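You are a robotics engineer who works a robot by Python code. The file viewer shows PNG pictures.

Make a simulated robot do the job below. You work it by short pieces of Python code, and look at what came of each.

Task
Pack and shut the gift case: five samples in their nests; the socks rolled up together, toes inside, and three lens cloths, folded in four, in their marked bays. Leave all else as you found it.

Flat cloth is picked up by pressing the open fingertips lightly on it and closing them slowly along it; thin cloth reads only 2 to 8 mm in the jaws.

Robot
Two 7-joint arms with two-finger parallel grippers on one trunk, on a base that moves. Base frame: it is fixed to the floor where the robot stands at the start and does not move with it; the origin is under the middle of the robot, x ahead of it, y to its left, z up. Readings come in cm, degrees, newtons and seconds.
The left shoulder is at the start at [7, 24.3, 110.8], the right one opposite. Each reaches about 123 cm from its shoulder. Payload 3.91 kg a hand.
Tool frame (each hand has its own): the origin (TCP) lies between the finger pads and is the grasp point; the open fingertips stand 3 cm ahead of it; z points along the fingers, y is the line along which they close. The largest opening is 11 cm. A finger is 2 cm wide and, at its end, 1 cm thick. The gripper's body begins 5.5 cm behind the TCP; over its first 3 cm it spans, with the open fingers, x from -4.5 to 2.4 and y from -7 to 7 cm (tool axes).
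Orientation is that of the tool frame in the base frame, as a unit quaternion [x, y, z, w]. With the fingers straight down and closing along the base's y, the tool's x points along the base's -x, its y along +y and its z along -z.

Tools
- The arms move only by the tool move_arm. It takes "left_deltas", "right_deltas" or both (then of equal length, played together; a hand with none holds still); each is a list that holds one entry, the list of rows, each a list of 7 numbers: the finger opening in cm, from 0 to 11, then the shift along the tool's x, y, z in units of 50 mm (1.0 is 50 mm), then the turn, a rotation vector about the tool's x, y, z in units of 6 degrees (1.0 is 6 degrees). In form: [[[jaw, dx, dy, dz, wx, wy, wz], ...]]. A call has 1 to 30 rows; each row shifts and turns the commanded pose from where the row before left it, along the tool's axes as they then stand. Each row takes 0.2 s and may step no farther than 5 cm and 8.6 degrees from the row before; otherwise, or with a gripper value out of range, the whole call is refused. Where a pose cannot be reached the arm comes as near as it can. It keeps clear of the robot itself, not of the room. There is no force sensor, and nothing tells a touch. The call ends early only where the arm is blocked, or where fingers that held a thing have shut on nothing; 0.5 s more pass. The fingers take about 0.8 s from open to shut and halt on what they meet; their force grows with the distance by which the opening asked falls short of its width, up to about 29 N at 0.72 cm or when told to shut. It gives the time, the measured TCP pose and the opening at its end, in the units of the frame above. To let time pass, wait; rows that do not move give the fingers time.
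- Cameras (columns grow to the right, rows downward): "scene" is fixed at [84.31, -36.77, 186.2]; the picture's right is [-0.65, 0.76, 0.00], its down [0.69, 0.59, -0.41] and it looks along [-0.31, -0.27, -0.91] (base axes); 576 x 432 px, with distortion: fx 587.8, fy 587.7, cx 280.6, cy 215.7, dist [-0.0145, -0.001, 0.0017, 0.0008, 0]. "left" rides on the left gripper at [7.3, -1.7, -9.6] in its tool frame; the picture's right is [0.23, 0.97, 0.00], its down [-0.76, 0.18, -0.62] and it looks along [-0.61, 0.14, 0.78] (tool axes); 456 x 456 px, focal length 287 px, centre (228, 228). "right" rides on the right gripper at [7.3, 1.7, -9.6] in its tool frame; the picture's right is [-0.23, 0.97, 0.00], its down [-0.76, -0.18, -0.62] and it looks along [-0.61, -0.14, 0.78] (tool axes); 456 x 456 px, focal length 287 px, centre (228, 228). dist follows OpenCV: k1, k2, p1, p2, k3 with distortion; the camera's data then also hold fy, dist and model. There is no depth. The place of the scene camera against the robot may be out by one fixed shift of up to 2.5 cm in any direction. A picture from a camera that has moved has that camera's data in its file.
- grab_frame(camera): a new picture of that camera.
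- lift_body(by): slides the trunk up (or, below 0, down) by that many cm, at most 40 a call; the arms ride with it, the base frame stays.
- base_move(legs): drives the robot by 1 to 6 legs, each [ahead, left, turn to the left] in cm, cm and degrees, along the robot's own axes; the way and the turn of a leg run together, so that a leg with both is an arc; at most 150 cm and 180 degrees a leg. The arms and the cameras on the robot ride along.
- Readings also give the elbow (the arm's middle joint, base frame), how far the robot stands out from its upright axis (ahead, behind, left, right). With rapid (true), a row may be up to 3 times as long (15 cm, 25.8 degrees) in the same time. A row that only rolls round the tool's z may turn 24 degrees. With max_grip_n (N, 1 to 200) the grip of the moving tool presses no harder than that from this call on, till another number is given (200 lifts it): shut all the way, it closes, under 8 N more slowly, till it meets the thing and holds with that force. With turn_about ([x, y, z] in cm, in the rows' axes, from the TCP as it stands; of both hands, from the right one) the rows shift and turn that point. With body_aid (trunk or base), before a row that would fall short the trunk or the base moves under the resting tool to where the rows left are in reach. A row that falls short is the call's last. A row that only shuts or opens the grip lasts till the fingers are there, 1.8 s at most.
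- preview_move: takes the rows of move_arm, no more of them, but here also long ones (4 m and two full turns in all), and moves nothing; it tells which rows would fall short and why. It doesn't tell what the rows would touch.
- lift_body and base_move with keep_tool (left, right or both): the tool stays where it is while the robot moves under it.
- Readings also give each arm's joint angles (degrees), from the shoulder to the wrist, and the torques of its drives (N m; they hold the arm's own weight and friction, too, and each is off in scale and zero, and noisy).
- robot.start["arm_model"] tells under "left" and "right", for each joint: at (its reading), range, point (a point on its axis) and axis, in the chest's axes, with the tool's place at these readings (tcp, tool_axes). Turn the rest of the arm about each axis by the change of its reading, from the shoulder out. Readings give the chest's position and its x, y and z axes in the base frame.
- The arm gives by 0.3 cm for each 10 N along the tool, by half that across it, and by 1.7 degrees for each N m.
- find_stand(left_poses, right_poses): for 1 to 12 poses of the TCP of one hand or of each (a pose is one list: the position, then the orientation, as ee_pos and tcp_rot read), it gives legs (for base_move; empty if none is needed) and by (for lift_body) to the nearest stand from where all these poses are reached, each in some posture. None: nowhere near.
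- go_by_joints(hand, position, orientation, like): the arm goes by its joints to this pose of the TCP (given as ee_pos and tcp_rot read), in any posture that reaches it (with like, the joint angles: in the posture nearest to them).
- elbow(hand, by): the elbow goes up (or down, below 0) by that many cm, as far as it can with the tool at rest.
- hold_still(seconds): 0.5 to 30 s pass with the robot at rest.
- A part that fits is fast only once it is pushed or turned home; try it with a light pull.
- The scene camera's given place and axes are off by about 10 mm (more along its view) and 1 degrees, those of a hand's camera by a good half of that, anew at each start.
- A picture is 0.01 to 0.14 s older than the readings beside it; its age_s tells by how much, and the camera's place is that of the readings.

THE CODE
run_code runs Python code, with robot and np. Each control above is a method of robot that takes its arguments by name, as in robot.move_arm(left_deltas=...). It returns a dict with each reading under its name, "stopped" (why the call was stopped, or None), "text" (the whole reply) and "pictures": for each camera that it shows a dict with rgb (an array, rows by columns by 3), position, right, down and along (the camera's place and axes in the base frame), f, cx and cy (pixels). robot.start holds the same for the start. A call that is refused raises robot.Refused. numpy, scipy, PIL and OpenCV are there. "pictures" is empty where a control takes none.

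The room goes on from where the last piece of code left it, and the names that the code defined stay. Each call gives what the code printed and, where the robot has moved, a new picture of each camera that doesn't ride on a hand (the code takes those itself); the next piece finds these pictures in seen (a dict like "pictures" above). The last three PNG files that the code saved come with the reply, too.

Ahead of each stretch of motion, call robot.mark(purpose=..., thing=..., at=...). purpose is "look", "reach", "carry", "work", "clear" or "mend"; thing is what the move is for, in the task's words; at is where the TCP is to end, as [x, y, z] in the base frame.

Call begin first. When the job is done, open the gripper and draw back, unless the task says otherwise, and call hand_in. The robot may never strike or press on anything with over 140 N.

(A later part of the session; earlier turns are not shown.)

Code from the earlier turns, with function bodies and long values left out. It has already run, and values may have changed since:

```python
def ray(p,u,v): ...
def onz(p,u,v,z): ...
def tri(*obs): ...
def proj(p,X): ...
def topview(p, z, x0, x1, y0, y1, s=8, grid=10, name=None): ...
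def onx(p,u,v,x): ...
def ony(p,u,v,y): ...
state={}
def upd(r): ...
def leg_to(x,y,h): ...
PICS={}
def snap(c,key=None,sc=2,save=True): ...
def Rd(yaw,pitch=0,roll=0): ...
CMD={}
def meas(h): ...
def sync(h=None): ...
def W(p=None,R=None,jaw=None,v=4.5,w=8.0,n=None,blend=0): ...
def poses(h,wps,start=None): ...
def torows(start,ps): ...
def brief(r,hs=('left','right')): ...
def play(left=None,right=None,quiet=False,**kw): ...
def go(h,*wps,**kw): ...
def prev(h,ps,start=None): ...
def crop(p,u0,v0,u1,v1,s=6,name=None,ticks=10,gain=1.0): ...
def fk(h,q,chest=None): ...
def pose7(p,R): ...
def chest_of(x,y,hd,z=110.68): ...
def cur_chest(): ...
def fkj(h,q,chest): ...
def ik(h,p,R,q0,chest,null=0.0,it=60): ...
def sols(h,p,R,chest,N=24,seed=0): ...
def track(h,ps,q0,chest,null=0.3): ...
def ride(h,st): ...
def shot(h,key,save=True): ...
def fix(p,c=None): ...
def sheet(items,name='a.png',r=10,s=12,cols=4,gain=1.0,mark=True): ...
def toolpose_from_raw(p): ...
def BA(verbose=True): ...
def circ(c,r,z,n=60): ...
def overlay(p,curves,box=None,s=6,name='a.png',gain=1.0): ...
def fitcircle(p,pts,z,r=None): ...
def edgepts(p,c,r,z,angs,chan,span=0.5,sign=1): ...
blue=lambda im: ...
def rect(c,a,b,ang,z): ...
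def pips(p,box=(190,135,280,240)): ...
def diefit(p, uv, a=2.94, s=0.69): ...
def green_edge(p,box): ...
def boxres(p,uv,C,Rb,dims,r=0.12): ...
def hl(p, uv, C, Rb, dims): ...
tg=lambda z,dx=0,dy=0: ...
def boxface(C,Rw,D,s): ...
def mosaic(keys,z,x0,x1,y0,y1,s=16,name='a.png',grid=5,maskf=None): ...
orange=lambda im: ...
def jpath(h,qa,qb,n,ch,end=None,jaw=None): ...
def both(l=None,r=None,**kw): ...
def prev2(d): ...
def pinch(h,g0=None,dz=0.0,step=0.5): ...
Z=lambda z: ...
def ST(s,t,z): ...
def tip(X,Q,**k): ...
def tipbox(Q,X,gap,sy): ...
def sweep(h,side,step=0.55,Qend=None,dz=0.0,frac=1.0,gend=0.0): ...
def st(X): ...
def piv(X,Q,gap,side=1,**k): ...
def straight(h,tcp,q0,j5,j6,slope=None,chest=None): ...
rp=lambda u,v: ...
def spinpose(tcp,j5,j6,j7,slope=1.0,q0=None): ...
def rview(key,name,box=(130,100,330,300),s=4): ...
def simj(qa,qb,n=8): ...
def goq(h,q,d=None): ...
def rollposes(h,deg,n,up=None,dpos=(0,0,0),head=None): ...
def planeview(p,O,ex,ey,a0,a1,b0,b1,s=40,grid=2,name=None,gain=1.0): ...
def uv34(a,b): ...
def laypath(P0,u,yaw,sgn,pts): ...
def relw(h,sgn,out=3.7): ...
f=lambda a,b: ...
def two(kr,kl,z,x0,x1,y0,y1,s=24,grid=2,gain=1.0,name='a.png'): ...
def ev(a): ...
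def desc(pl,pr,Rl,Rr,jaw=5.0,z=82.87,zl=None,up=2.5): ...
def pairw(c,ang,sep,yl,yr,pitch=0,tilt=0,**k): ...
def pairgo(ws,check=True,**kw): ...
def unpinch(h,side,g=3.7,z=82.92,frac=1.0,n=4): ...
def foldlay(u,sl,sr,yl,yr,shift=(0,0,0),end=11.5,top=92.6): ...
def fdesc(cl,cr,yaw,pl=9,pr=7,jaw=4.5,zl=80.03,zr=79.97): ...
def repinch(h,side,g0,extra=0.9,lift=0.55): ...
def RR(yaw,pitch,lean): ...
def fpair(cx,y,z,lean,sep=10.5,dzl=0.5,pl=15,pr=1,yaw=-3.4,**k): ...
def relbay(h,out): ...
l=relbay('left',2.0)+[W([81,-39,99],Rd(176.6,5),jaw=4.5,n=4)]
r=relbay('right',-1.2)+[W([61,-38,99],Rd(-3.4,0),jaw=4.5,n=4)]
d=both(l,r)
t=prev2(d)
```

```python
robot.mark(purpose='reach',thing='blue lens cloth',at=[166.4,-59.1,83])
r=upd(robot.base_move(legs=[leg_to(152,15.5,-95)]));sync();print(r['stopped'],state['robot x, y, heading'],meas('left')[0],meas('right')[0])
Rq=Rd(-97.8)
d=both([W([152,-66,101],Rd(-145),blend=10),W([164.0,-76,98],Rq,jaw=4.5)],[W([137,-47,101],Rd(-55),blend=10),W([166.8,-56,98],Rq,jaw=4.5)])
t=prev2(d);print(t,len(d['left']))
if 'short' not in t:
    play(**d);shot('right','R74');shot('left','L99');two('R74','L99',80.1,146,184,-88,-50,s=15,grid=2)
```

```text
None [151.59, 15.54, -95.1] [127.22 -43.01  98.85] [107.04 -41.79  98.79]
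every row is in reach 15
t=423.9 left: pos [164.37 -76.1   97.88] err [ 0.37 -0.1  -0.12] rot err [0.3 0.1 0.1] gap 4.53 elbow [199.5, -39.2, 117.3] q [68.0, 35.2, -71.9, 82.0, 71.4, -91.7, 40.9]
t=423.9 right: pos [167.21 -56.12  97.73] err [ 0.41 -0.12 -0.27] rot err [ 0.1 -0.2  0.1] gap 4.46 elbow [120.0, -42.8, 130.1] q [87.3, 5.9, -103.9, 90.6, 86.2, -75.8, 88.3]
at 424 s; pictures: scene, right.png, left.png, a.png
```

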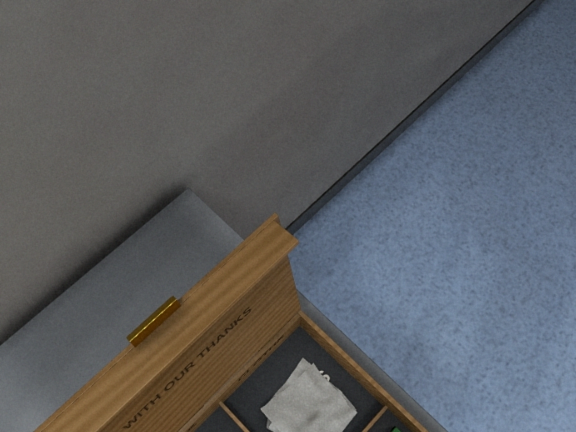

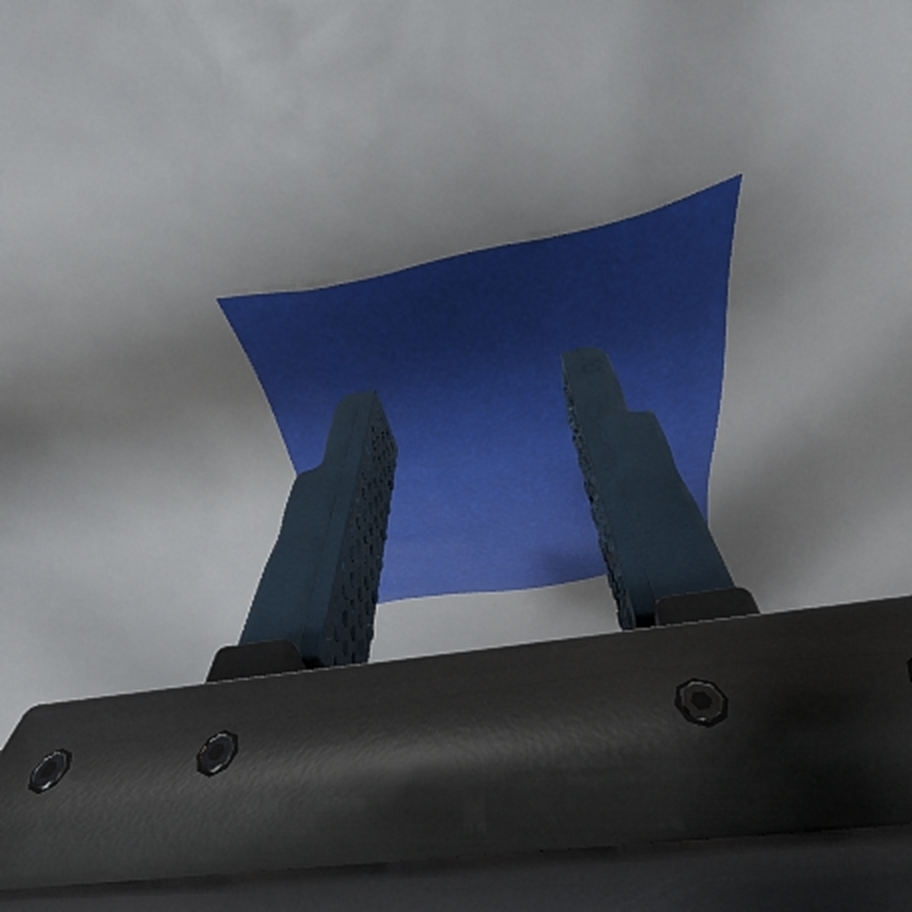

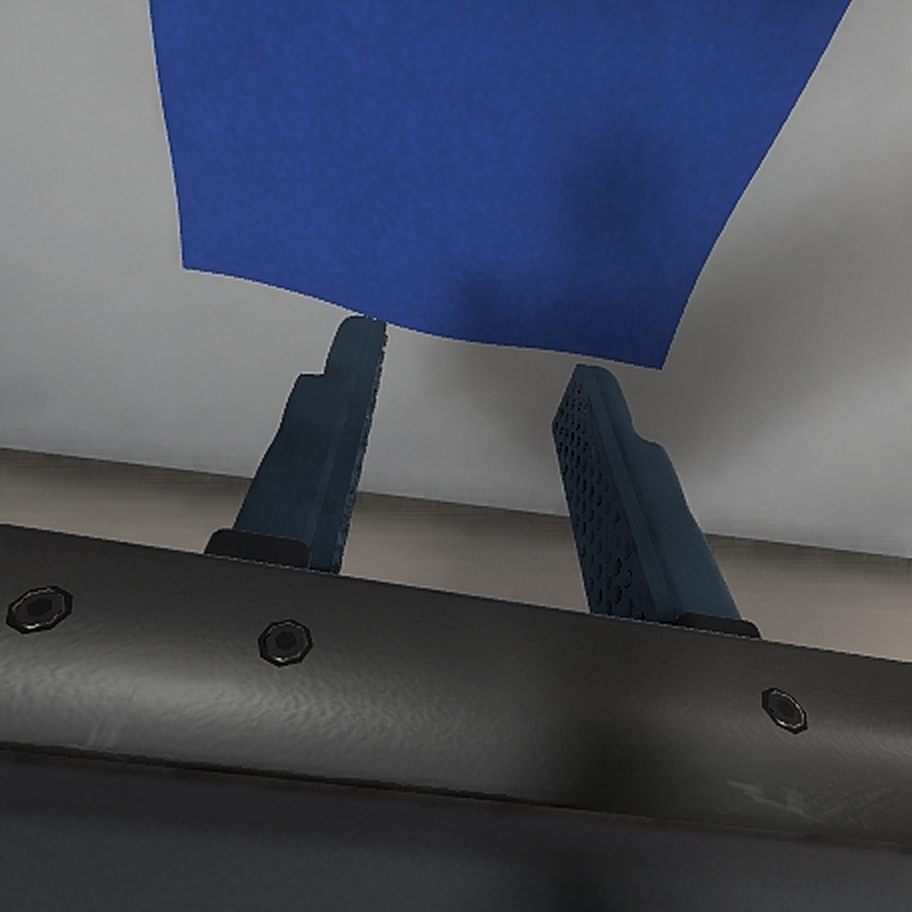

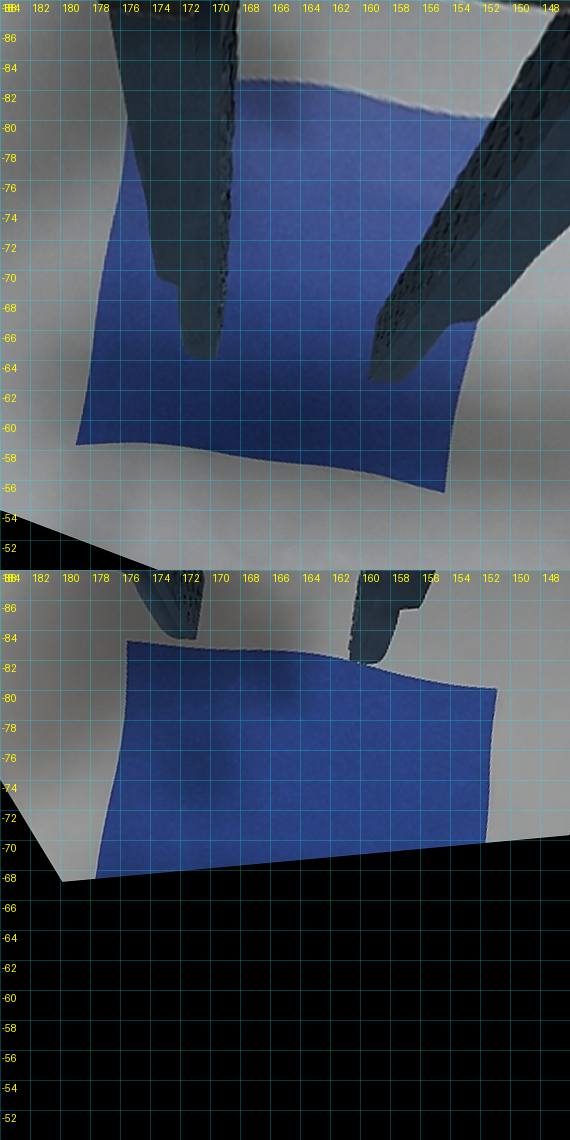

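```python
def press2(Tl,Ql,Tr,Qr,jl,jr,push=0.3,zc=(80.07,80.07),up=1.3,outl=(0,0,0),outr=(0,0,0)):
    """fingertip centres to Tl,Tr (xy), with the standing pose error taken out, pressed by 'push' cm"""
    Tl=np.array([Tl[0],Tl[1],zc[0]]);Tr=np.array([Tr[0],Tr[1],zc[1]])
    d=both([tip(Tl+Z(up)+outl,Ql,jaw=jl,v=4.2)],[tip(Tr+Z(up)+outr,Qr,jaw=jr,v=4.2)]);t=prev2(d)
    if 'short' in t: print(t);return None
    play(**d,quiet=True)
    el=meas('left')[0]-CMD['left'][0];er=meas('right')[0]-CMD['right'][0];print('err',el.round(2),er.round(2))
    return play(**both([tip(Tl-el-Z(push),Ql,n=2)],[tip(Tr-er-Z(push),Qr,n=2)]))
def close2(step=0.45):
    out={}
    for h in ('left','right'):
        p,q,j=CMD[h];n=int(np.ceil((max(CMD['left'][2],CMD['right'][2])-1.3)/step))
        out[h]=[(p+Z(0.012*(k%2)),q,j+(1.3-j)*k/n) for k in range(1,n+1)]+[(p+Z(0.012*((n+1)%2)),q,0.0),(p,q,0.0),(p,q,0.0)]
    return play(**out)
yw=-97.9;Rq=Rd(yw)
r=press2((163.84,-80.0),Rq,(166.62,-59.9),Rq,4.5,4.5)
shot('right','R75',save=False);shot('left','L100',save=False)
if r: close2();shot('right','R76');shot('left','L101')
```

```text
err [ 0.13 -0.15 -0.16] [ 0.19 -0.1  -0.23]
t=426.6 left: pos [163.75 -79.92  83.06] err [ 0.04 -0.07  0.13] rot err [ 0.2 -0.  -0. ] gap 4.53 elbow [193.5, -39.6, 111.9] q [62.5, 28.3, -74.8, 66.0, 67.0, -81.1, 33.5]
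t=426.6 right: pos [166.65 -59.84  83.02] err [ 0.22 -0.04  0.02] rot err [ 0.1 -0.1 -0. ] gap 4.46 elbow [123.2, -41.8, 121.4] q [78.0, 2.5, -108.7, 77.5, 81.1, -68.7, 81.3]
t=430.8 left: pos [163.8  -79.93  83.06] err [ 0.09 -0.08  0.13] rot err [0.2 0.2 0.1] gap 0.87 elbow [193.6, -39.6, 111.8] q [62.4, 28.3, -74.6, 66.0, 67.1, -81.2, 33.2]
t=430.8 right: pos [166.63 -59.89  83.01] err [ 0.2  -0.09  0.01] rot err [ 0.2 -0.1 -0. ] gap 0.92 elbow [123.2, -41.8, 121.4] q [78.0, 2.6, -108.7, 77.5, 81.0, -68.8, 81.3]
at 431 s; pictures: scene, right.png, left.png
```

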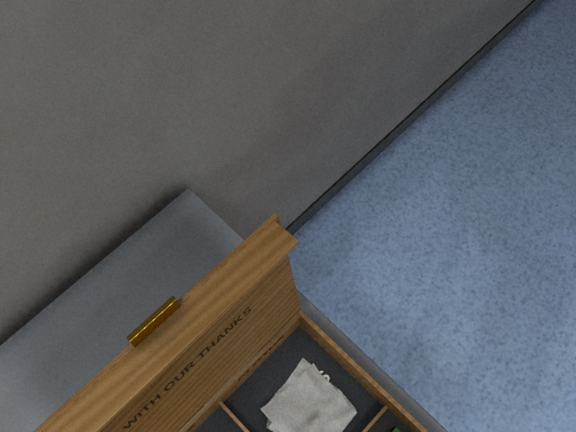

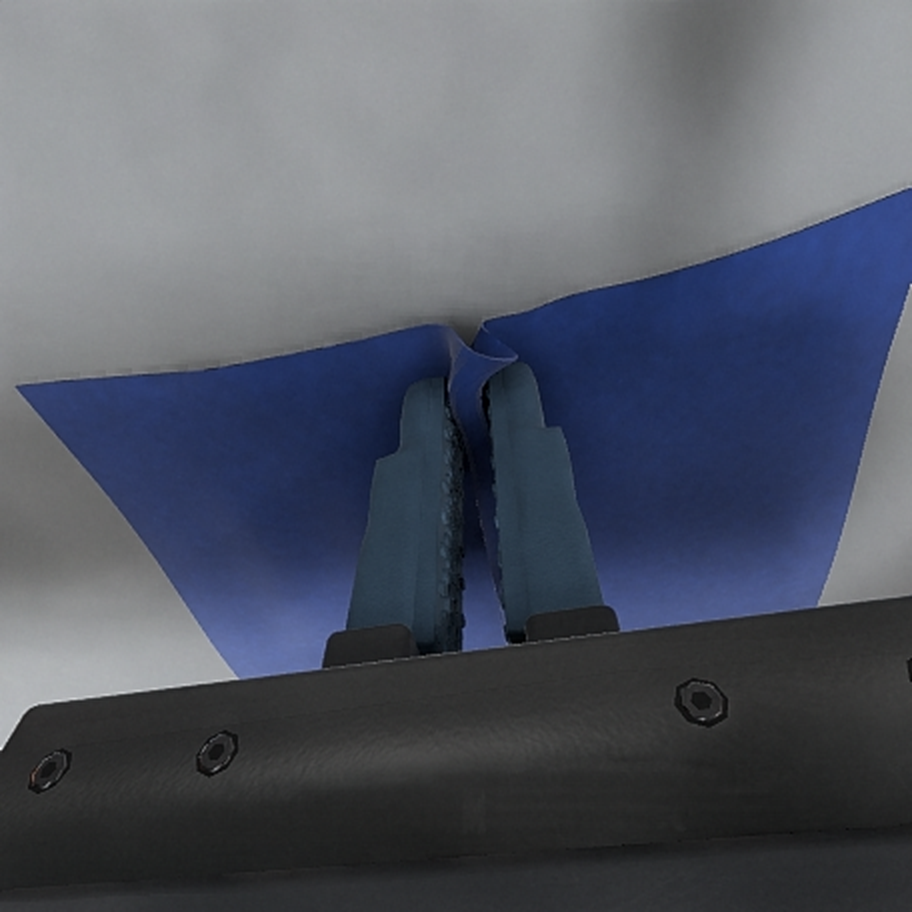

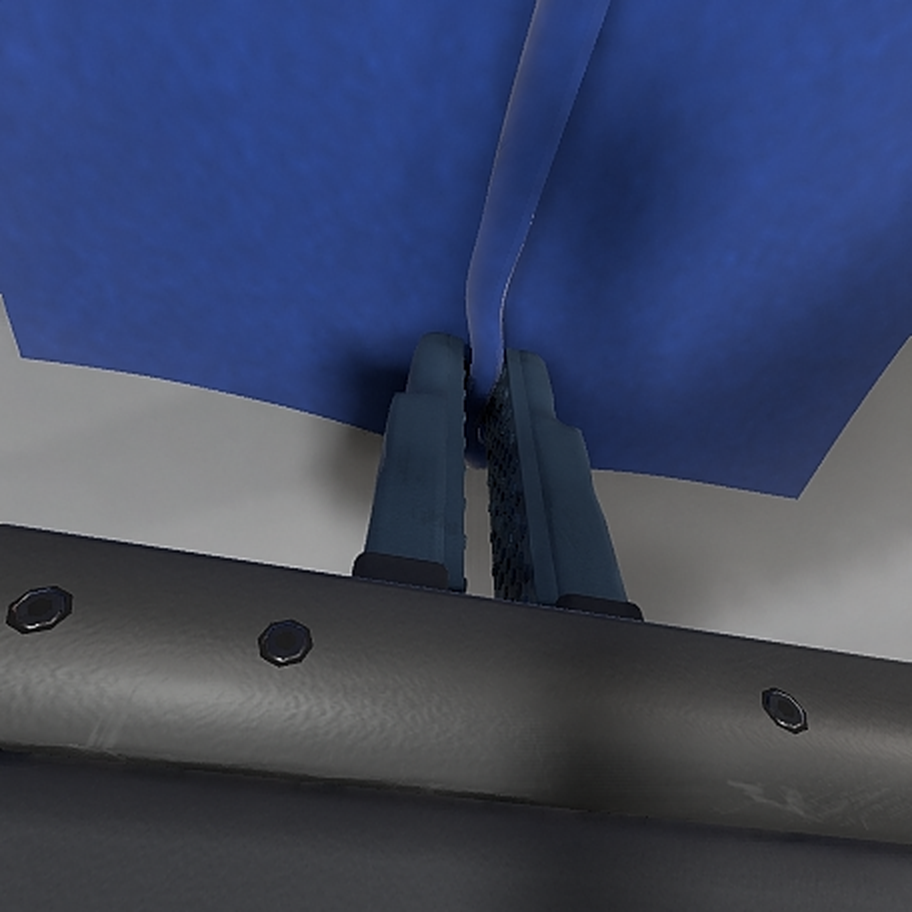

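```python
print('FR',onz(PICS['R76'],7.5,192.5,80.1)[:2]-onz(PICS['R74'],108.5,149,80.1)[:2])
print('FL~',onz(PICS['R76'],456,141,80.1),onz(PICS['R76'],435,215,80.1),onz(PICS['R76'],409,302,80.1))
print('BR',onz(PICS['L101'],10.5,178.5,80.1)[:2]-onz(PICS['L99'],91.5,134,80.1)[:2],'BL',onz(PICS['L101'],399,249,80.1)[:2]-onz(PICS['L99'],331.5,184.5,80.1)[:2])
print([onz(PICS['R74'],a/2,b/2,80.1).round(2) for a,b in ((742,174),(730,260),(723,370),(712,470))])
```

```text
FR [ 1.78247868 -0.20602184]
FL~ [176.66223577 -60.15782285  80.1       ] [176.08499645 -64.1804811   80.1       ] [174.93642306 -71.57665969  80.1       ]
BR [ 1.82403506 -0.3070155 ] BL [-1.97626838  0.17640072]
[array([178.95, -58.34,  80.1 ]), array([178.19, -62.02,  80.1 ]), array([177.41, -68.06,  80.1 ]), array([176.21, -75.1 ,  80.1 ])]
at 431 s; pictures: none, as the robot has not moved
```

```python
def foldlay2(u,sg,yaw,sh,end=12.0,lean=45):
    sh=np.array(sh,float);out=[]
    for h in ('left','right'):
        P0=CMD[h][0];B=np.array([P0[0],P0[1],0.0])
        ws=[tip(B+Z(82),Rd(yaw),v=1.6,blend=.5),tip(B+Z(93.2)+sh*0.08,Rd(yaw),v=3.0,blend=3),tip(B+Z(92.6)-u*3+sh,Rd(yaw),v=3.5,blend=2)]
        for a,z,t,v,b in((1.8,89.8,10,2.2,2),(7.3,84.3,lean*.65,2.4,2),(end,81.2,lean,2.2,0)):
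            ws.append(tip(B+sh+u*a+Z(z),Rd(yaw,0,sg*t),v=v,w=6.5,blend=b))
        out.append(ws)
    return both(*out)
u=ev(yw-90)
for lean in (45,38,32):
    d=foldlay2(u,-1,yw,(-12,15,0),lean=lean);t=prev2(d);print(lean,t,len(d['left']),d['right'][-1][0])
    if 'short' not in t: break
if 'short' not in t:
    robot.mark(purpose='work',thing='blue lens cloth',at=d['right'][-1][0].round(1).tolist())
    play(**d);shot('right','R77');shot('left','L102')
```

```text
45 every row is in reach 19 [140.44269857 -42.85910154  83.32132034]
t=435.8 left: pos [137.79 -62.93  83.35] err [ 0.07 -0.02  0.03] rot err [ 0.1 -0.2 -0.1] gap 0.76 elbow [168.3, -44.9, 117.7] q [74.0, 1.4, -108.1, 67.2, 64.3, -108.5, 68.3]
t=435.8 right: pos [140.56 -42.88  83.23] err [ 0.12 -0.02 -0.09] rot err [ 0.2 -0.  -0.1] gap 0.9 elbow [86.2, -21.6, 118.5] q [68.8, 47.6, -107.8, 114.6, 80.7, -24.3, 62.8]
at 436 s; pictures: scene, right.png, left.png
```

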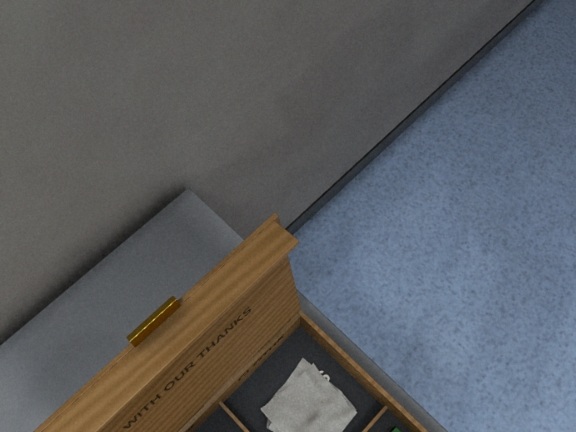

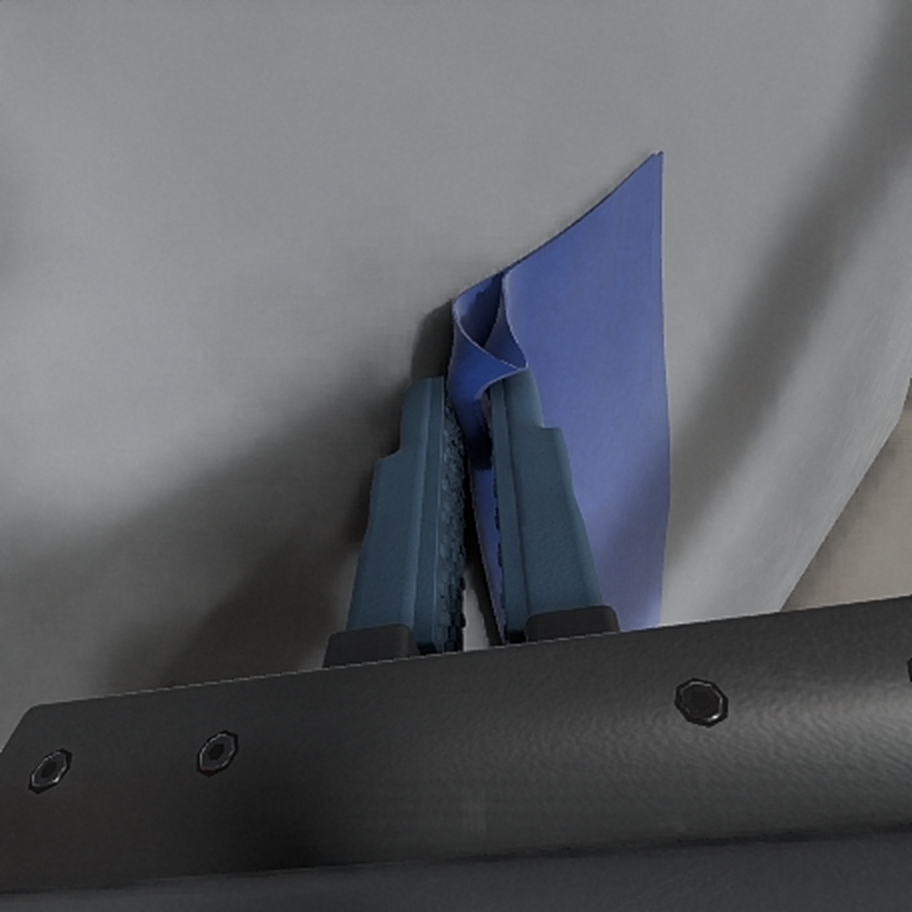

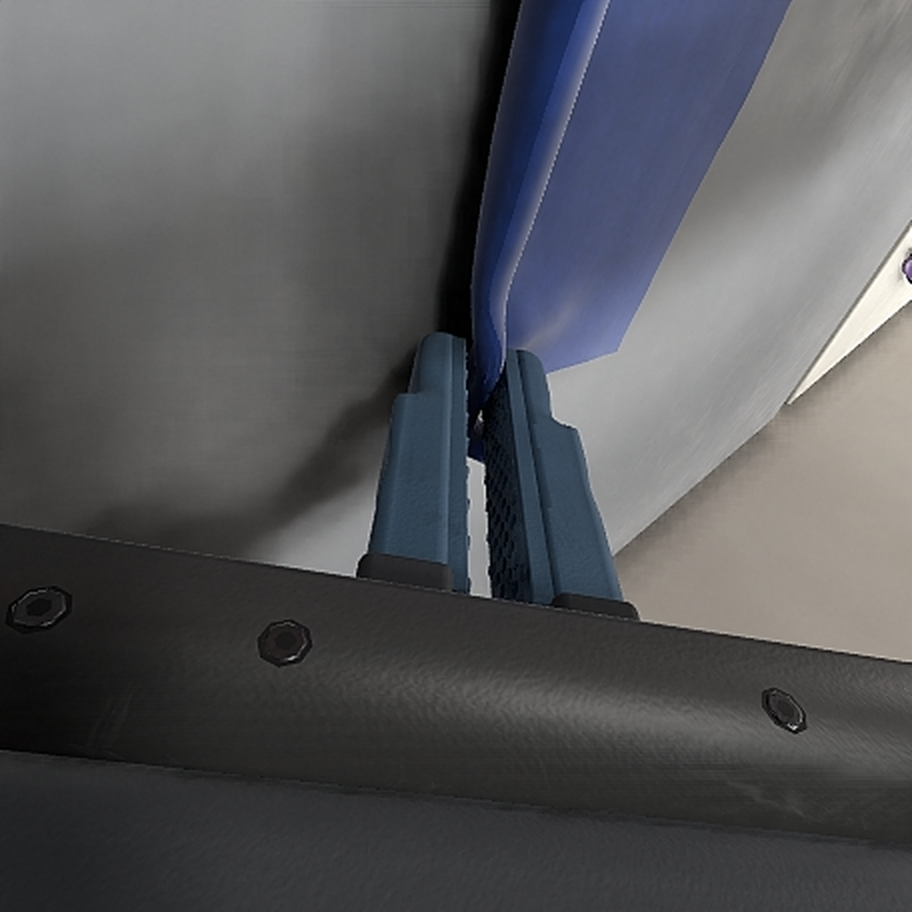

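```python
l,pl2=relw('left',-1,out=-3.9);r,pr2=relw('right',-1,out=3.9)
l+=[W(pl2+[2,1,6],Rd(yw-3,0,-37),n=2,blend=3),W([157,-54.5,96],Rd(172),jaw=4.2,n=13)]
r+=[W(pr2+[-1,0,6],Rd(yw+3,0,-37),n=2,blend=3),W([134,-51.5,96],Rd(-8),jaw=4.2,n=13)]
d=both(l,r);t=prev2(d);print(t,len(d['left']))
if 'short' not in t:
    robot.mark(purpose='reach',thing='blue lens cloth',at=[140,-52,83])
    play(**d);shot('right','R78');shot('left','L103');two('R78','L103',80.15,132,162,-70,-36,s=16,grid=2,gain=1.4)
```

```text
every row is in reach 19
t=441.1 left: pos [157.26 -54.54  95.98] err [ 0.26 -0.04 -0.02] rot err [-0.  -0.2  0.3] gap 4.16 elbow [203.2, -39.8, 130.7] q [87.6, 40.1, -107.3, 111.3, 80.6, -72.8, -20.1]
t=441.1 right: pos [134.32 -51.55  95.93] err [ 0.32 -0.05 -0.07] rot err [0.3 0.3 0. ] gap 4.21 elbow [92.5, -31.1, 135.0] q [93.7, 37.7, -115.2, 112.3, 83.0, -67.9, -11.7]
at 441 s; pictures: scene, right.png, left.png, a.png
```

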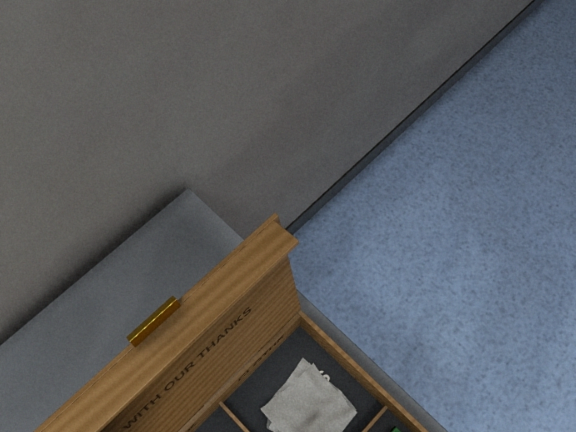

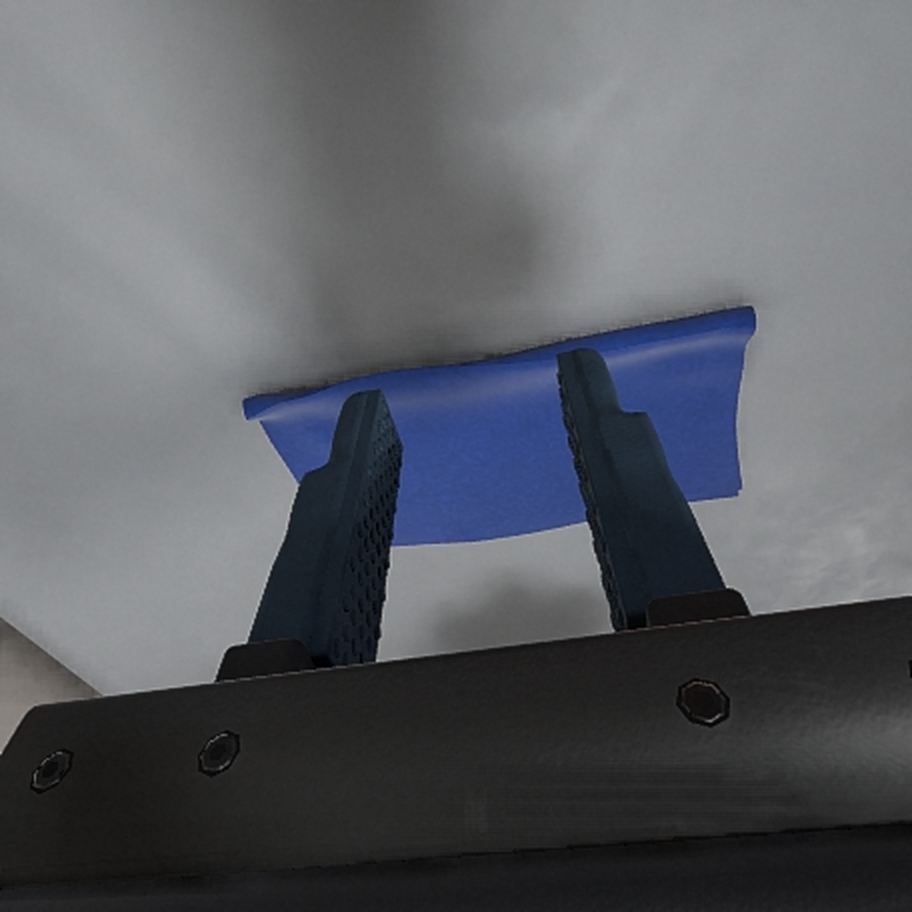

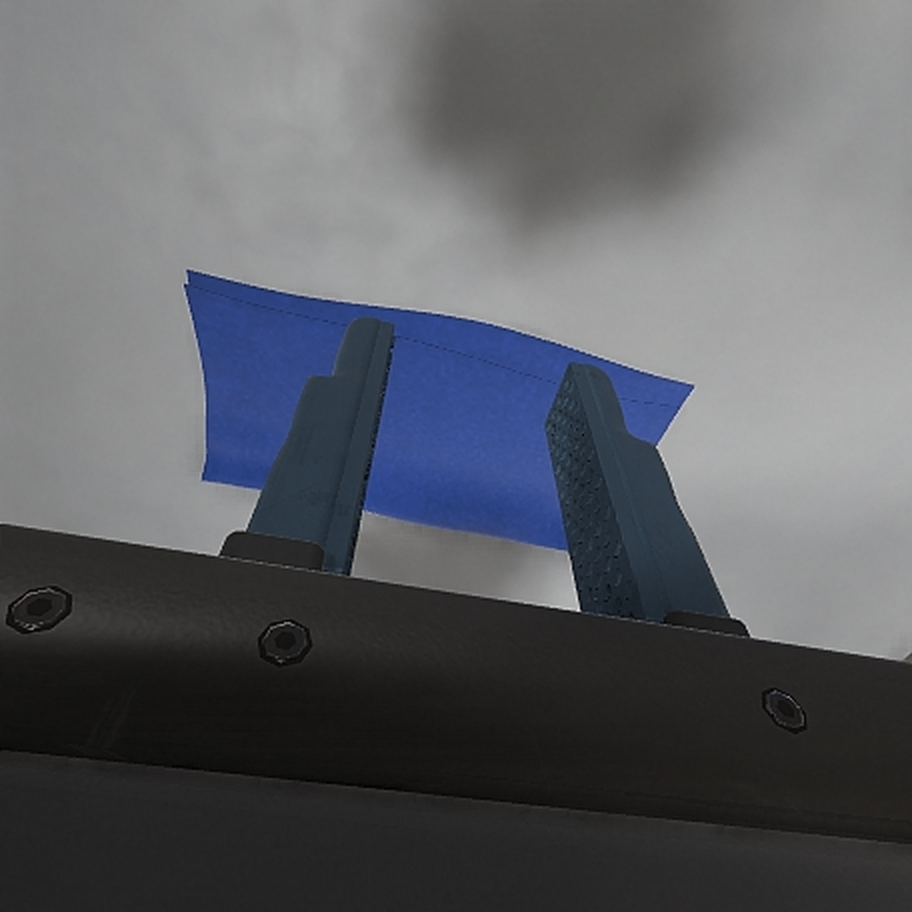

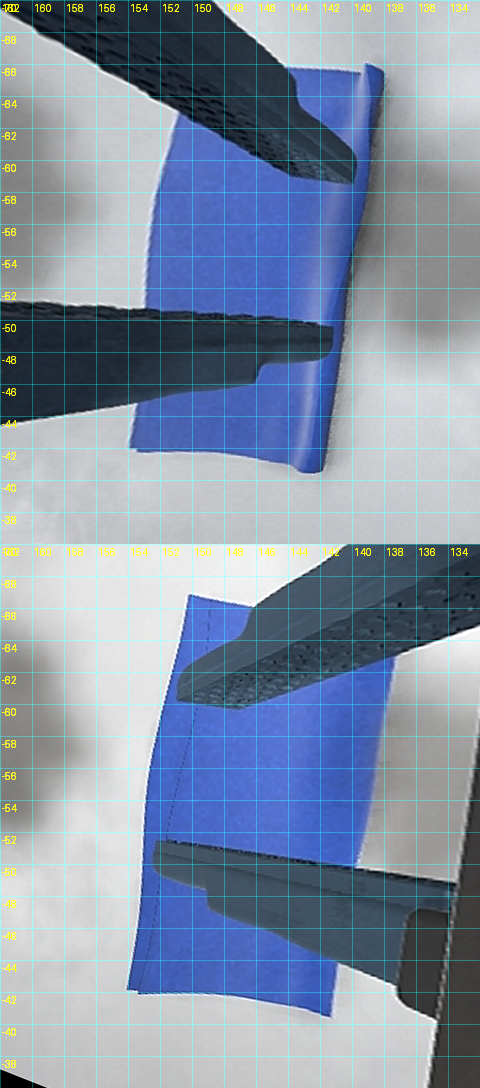

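```python
ya=-7.6
r=press2((152.55,-54.62),Rd(180+ya,0),(141.2,-53.15),Rd(ya,9),4.2,4.2,zc=(80.07,80.22),up=2.0,outr=(-0.3,0,0))
if r:
    shot('right','R79',save=False);shot('left','L104',save=False);crop(PICS['L104'],160,130,320,250,6,'a.png',ticks=0,gain=1.4)
    close2();shot('right','R80');shot('left','L105')
```

```text
err [0.23 0.04 0.03] [ 0.26 -0.03 -0.09]
t=443.3 left: pos [152.53 -54.64  83.06] err [0.21 0.02 0.32] rot err [-0.  -0.2  0.1] gap 4.16 elbow [196.8, -42.2, 123.5] q [79.2, 32.3, -110.6, 102.1, 73.9, -66.3, -17.6]
t=443.3 right: pos [140.76 -53.14  83.18] err [ 0.28 -0.08  0.2 ] rot err [-0.   0.4 -0.1] gap 4.19 elbow [97.4, -34.0, 125.9] q [82.6, 31.4, -115.3, 102.8, 77.5, -54.8, -12.3]
t=451.9 left: pos [152.48 -54.71  83.05] err [ 0.16 -0.05  0.31] rot err [-0.  -0.6  0.1] gap 0.16 elbow [196.9, -42.1, 123.3] q [79.0, 32.4, -110.3, 102.0, 74.0, -66.1, -17.9]
t=451.9 right: pos [140.76 -53.17  83.2 ] err [ 0.28 -0.11  0.22] rot err [-0.1  0.2 -0.2] gap 0.87 elbow [97.3, -33.9, 125.8] q [82.4, 31.5, -115.1, 102.7, 77.7, -54.7, -12.7]
at 452 s; pictures: scene, a.png, right.png, left.png
```

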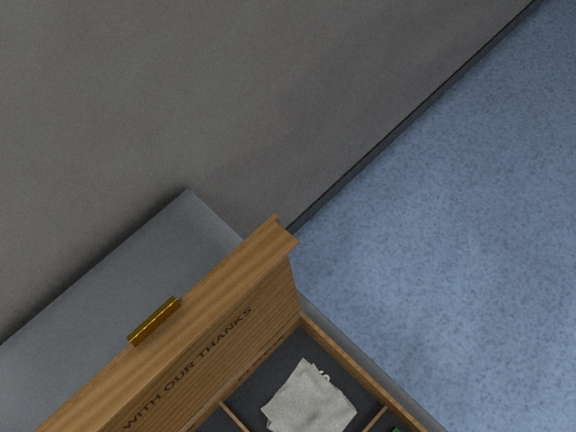

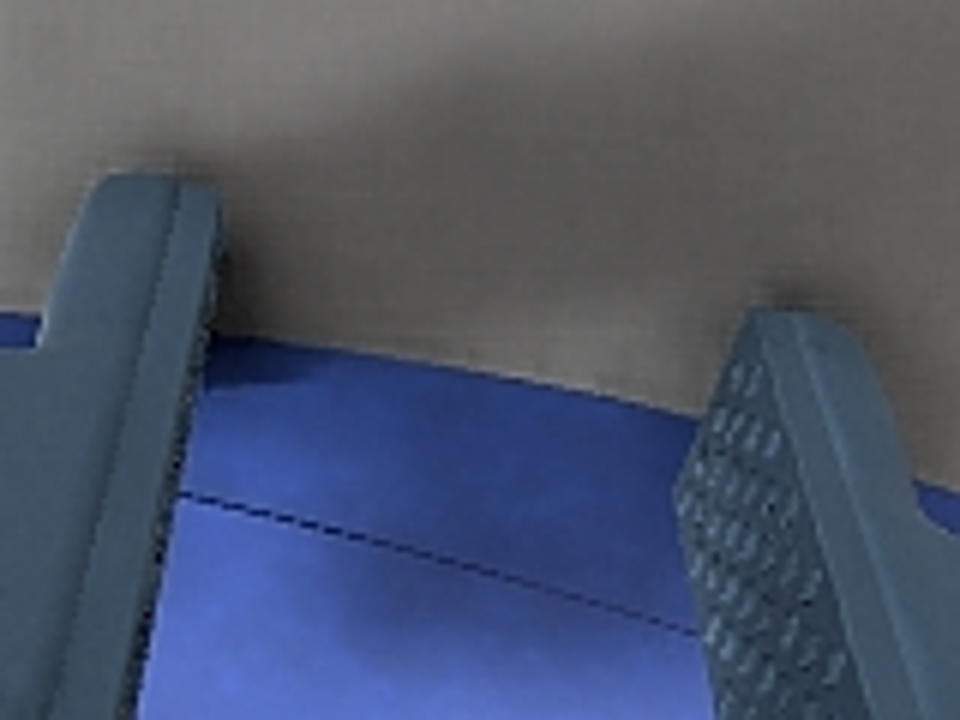

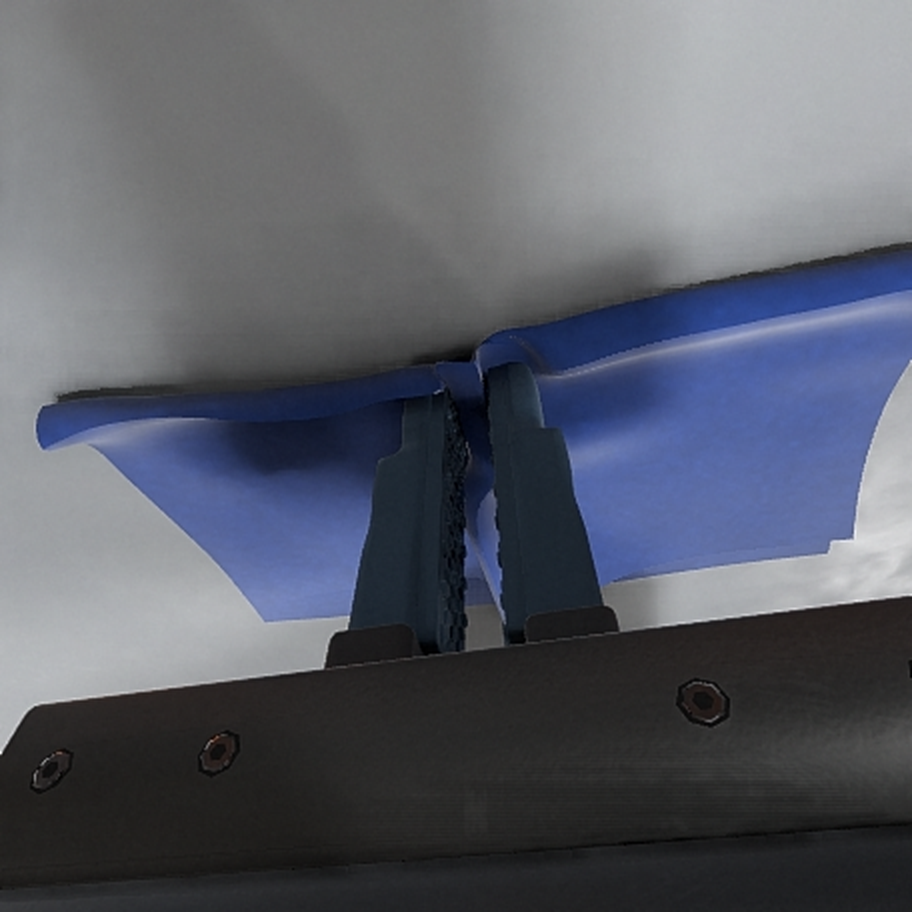

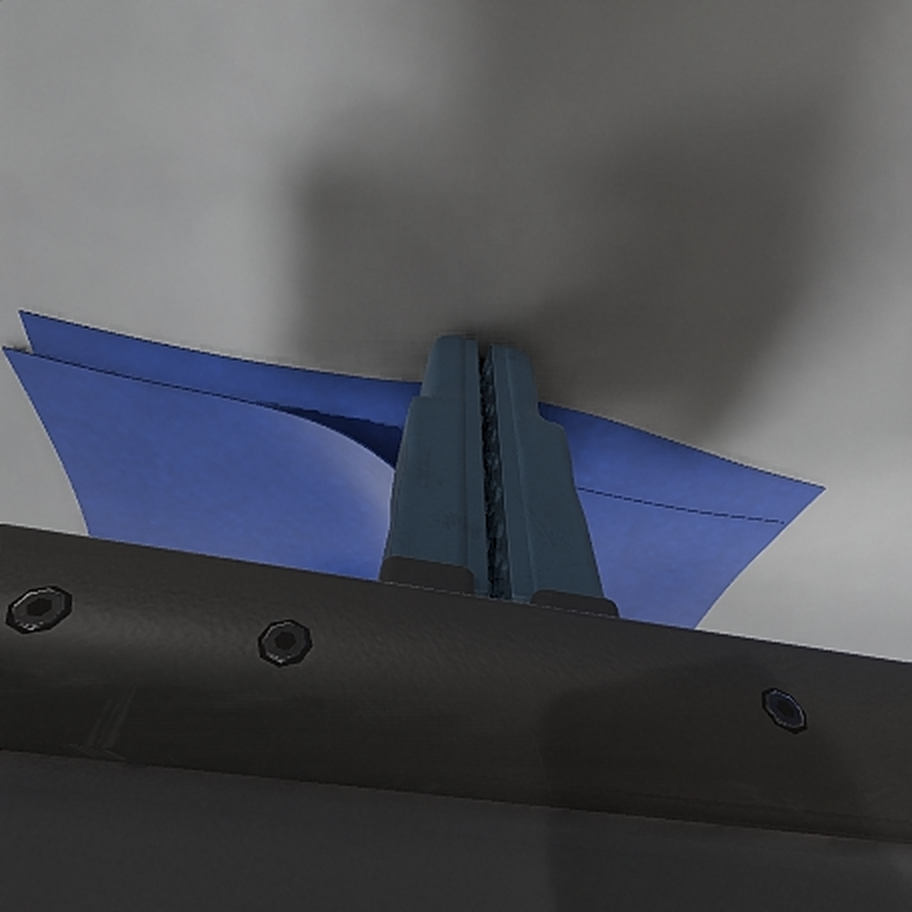

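```python
robot.mark(purpose='carry',thing='blue lens cloth',at=[64.5,-38,85])
e=ev(ya)
d=both([W(CMD['left'][0]+Z(4.5)-e*0.15,v=1.4)],[W(CMD['right'][0]+Z(4.5)+e*0.1,v=1.4)]);play(**d);shot('right','R81');shot('left','L106')
```

```text
t=453.2 left: pos [152.41 -54.71  87.32] err [ 0.24 -0.07  0.08] rot err [ 0.1 -0.4 -0. ] gap 0.16 elbow [197.7, -42.2, 125.8] q [81.9, 33.4, -109.4, 104.8, 76.2, -68.4, -17.2]
t=453.2 right: pos [140.83 -53.1   87.43] err [ 0.25 -0.03 -0.05] rot err [-0.4  0.2 -0.1] gap 0.76 elbow [96.4, -33.7, 128.2] q [85.2, 32.6, -114.0, 105.6, 79.8, -57.0, -12.2]
at 453 s; pictures: scene, right.png, left.png
```

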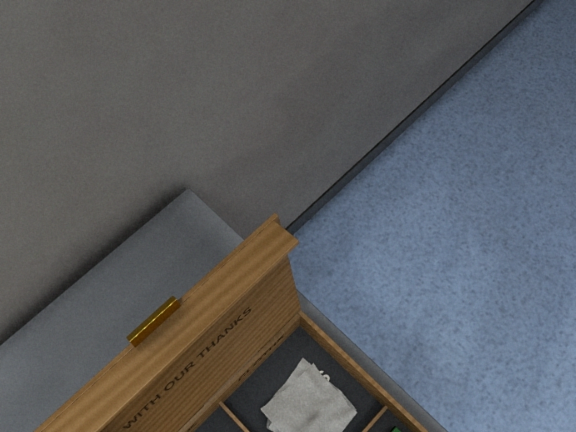

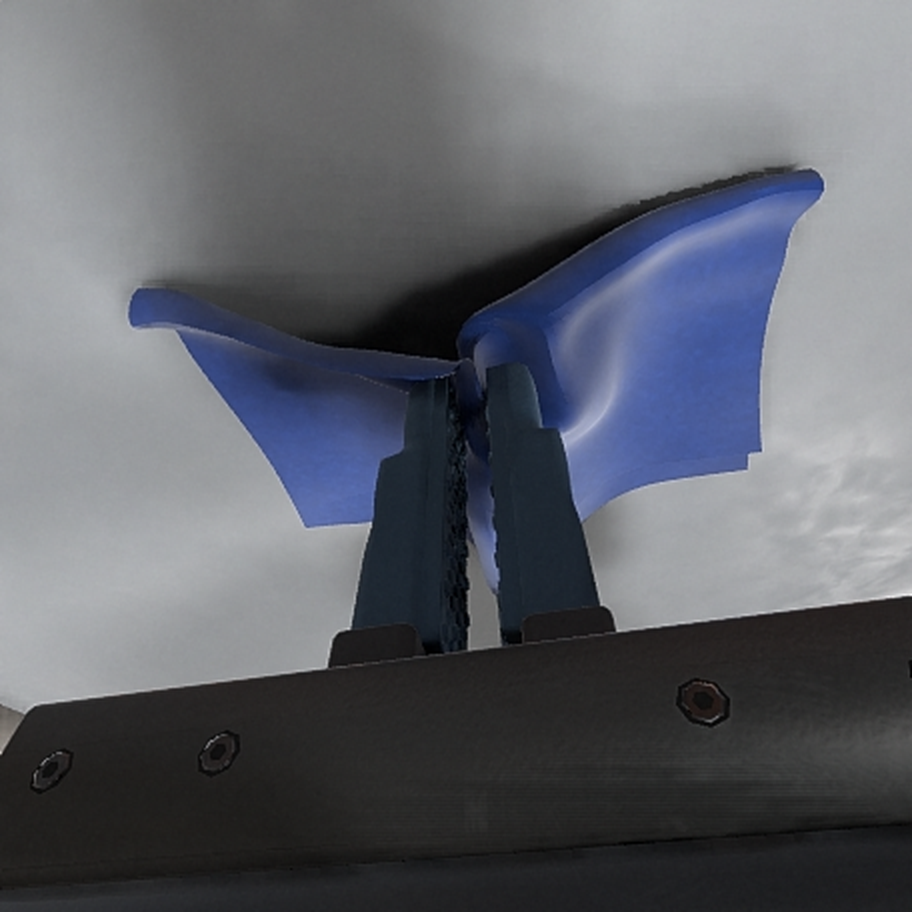

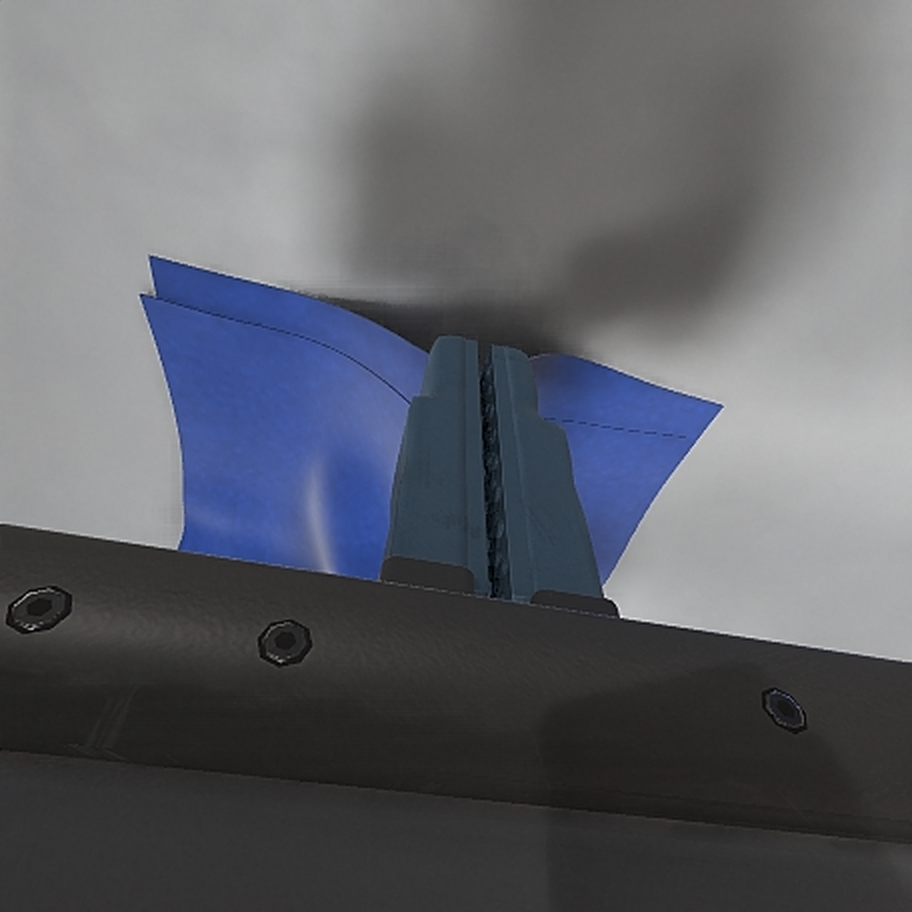

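```python
Tl=CMD['left'][0]+CMD['left'][1].apply([0,0,3]);Tr=CMD['right'][0]+CMD['right'][1].apply([0,0,3]);c=(Tl+Tr)/2;SEP=np.linalg.norm(Tl-Tr);print(c,SEP,Tl-Tr)
kw=dict(sep=SEP,dzl=-0.1,pl=0,pr=9)
r=pairgo([fpair(c[0],c[1],94,0,yaw=ya,v=2.2,blend=3,**kw),fpair(135,-50,100,8,v=3.0,blend=4,**kw),fpair(116,-46.5,101.5,18,v=3.0,**kw)])
shot('right','R82');shot('left','L107')
```

```text
[146.6076292  -53.8856594   84.37653251] 11.232549836278402 [11.12737693 -1.50900428 -0.27306502]
t=457.6 left: pos [121.89 -45.9  104.47] err [0.23 0.01 0.22] rot err [-0.1 -0.3  0.2] gap 0.16 elbow [171.1, -47.6, 134.3] q [91.4, 4.7, -102.9, 104.0, 69.7, -80.9, 14.6]
t=457.6 right: pos [110.27 -45.16 104.35] err [0.29 0.07 0.03] rot err [-0.2  0.3 -0. ] gap 0.78 elbow [74.6, -3.6, 135.6] q [99.7, 72.9, -114.7, 126.6, 72.4, -58.3, -35.3]
at 458 s; pictures: scene, right.png, left.png
```

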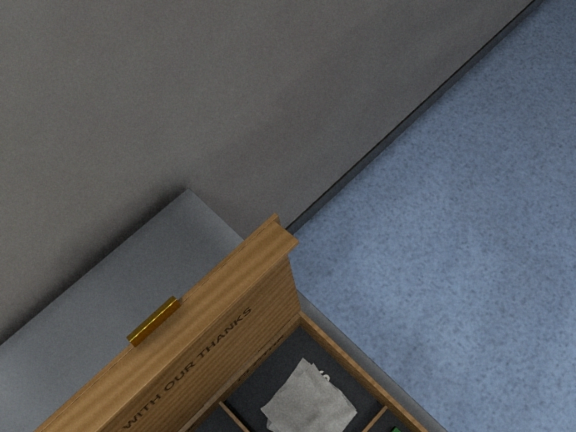

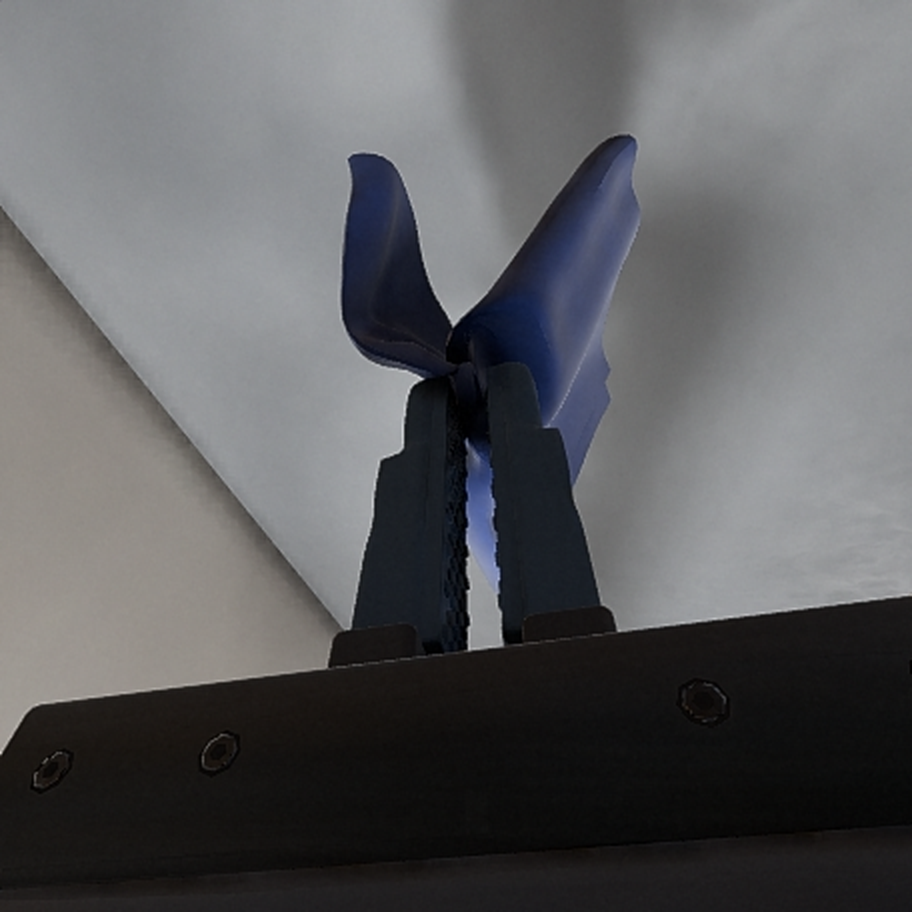

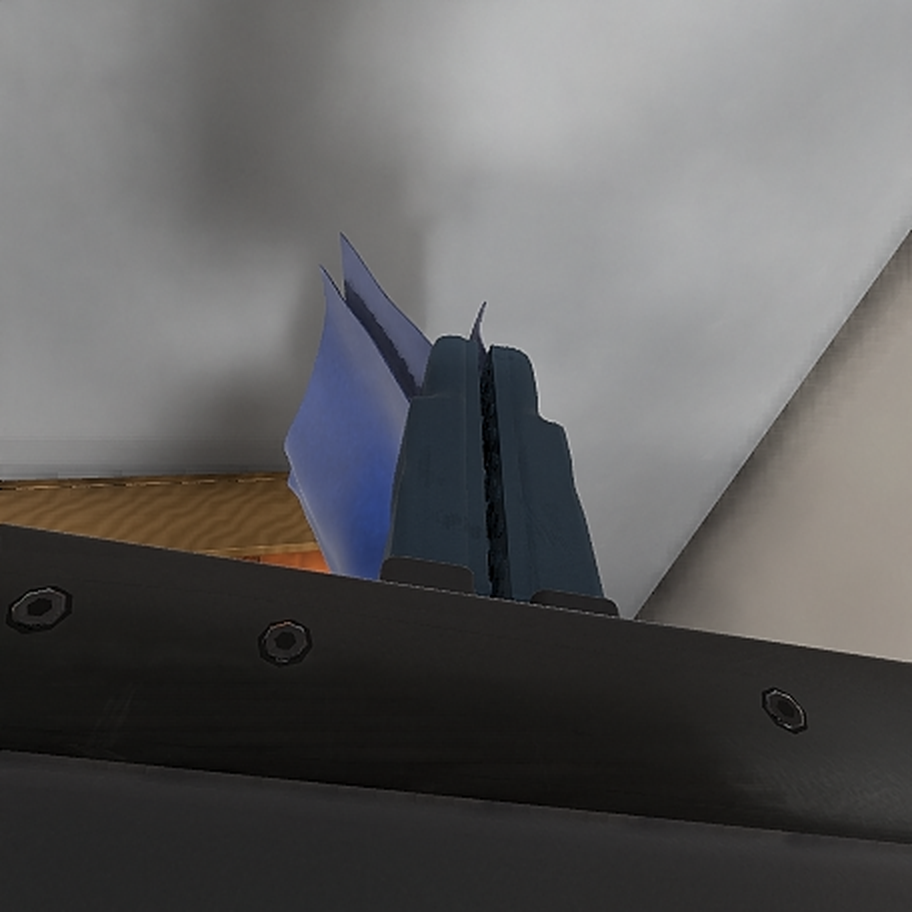

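```python
def atdist(p,u_,v_,O,D):
    o=np.array(p['position']);dr=onz(p,u_,v_,80)-o;dr/=np.linalg.norm(dr)
    b=dr@(o-O);c_=(o-O)@(o-O)-D*D;s_=-b+np.sqrt(max(b*b-c_,0));return o+dr*s_
Tl=meas('left')[0]+meas('left')[1].apply([0,0,3]);Tr=meas('right')[0]+meas('right')[1].apply([0,0,3])
for D in (10,11):
    print(D,'fold side',[(atdist(PICS['R82'],a/2,b/2,Tr,D)-Tr).round(1).tolist() for a,b in ((360,156),(625,137))],'open side',[(atdist(PICS['L107'],a/2,b/2,Tl,D)-Tl).round(1).tolist() for a,b in ((342,233),(321,265),(485,301))])
```

```text
10 fold side [[-3.5, -5.2, -7.8], [-2.0, 2.9, -9.4]] open side [[-0.2, 1.8, -9.8], [-1.3, 2.5, -9.6], [-2.2, -3.9, -8.9]]
11 fold side [[-3.2, -5.8, -8.8], [-1.6, 2.7, -10.5]] open side [[-0.5, 1.6, -10.9], [-1.7, 2.4, -10.6], [-2.6, -4.3, -9.8]]
at 458 s; pictures: none, as the robot has not moved
```

```python
r=upd(robot.base_move(legs=[leg_to(106.3,19.8,-95)]));sync();print(r['stopped'],state['robot x, y, heading'],meas('left')[0],meas('right')[0],state['left_finger_gap'],state['right_finger_gap'])
kw=dict(sep=SEP,pl=0,pr=9)
ws=[fpair(70.6,-44.5,94.5,26,dzl=.5,v=2.6,blend=2,**kw),fpair(70.4,-49.0,92.6,32,dzl=.7,v=2.0,**kw)]
r=pairgo(ws);shot('right','R83');shot('left','L108')
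```

```text
None [106.32, 19.74, -95.0] [ 76.75 -41.6  104.45] [ 65.13 -40.83 104.42] 0.16 0.78
t=464.2 left: pos [ 76.07 -47.76  95.81] err [-0.03 -0.01 -0.03] rot err [ 0.2  0.  -0.1] gap 0.16 elbow [123.5, -42.9, 130.8] q [88.1, 2.0, -111.3, 97.8, 52.0, -76.8, 18.8]
t=464.2 right: pos [ 64.37 -47.26  95.03] err [-0.05 -0.19 -0.08] rot err [0.1 0.  0. ] gap 0.78 elbow [30.7, -3.3, 132.0] q [88.9, 68.4, -115.7, 119.4, 46.8, -42.7, -23.3]
at 465 s; pictures: scene, right.png, left.png
```

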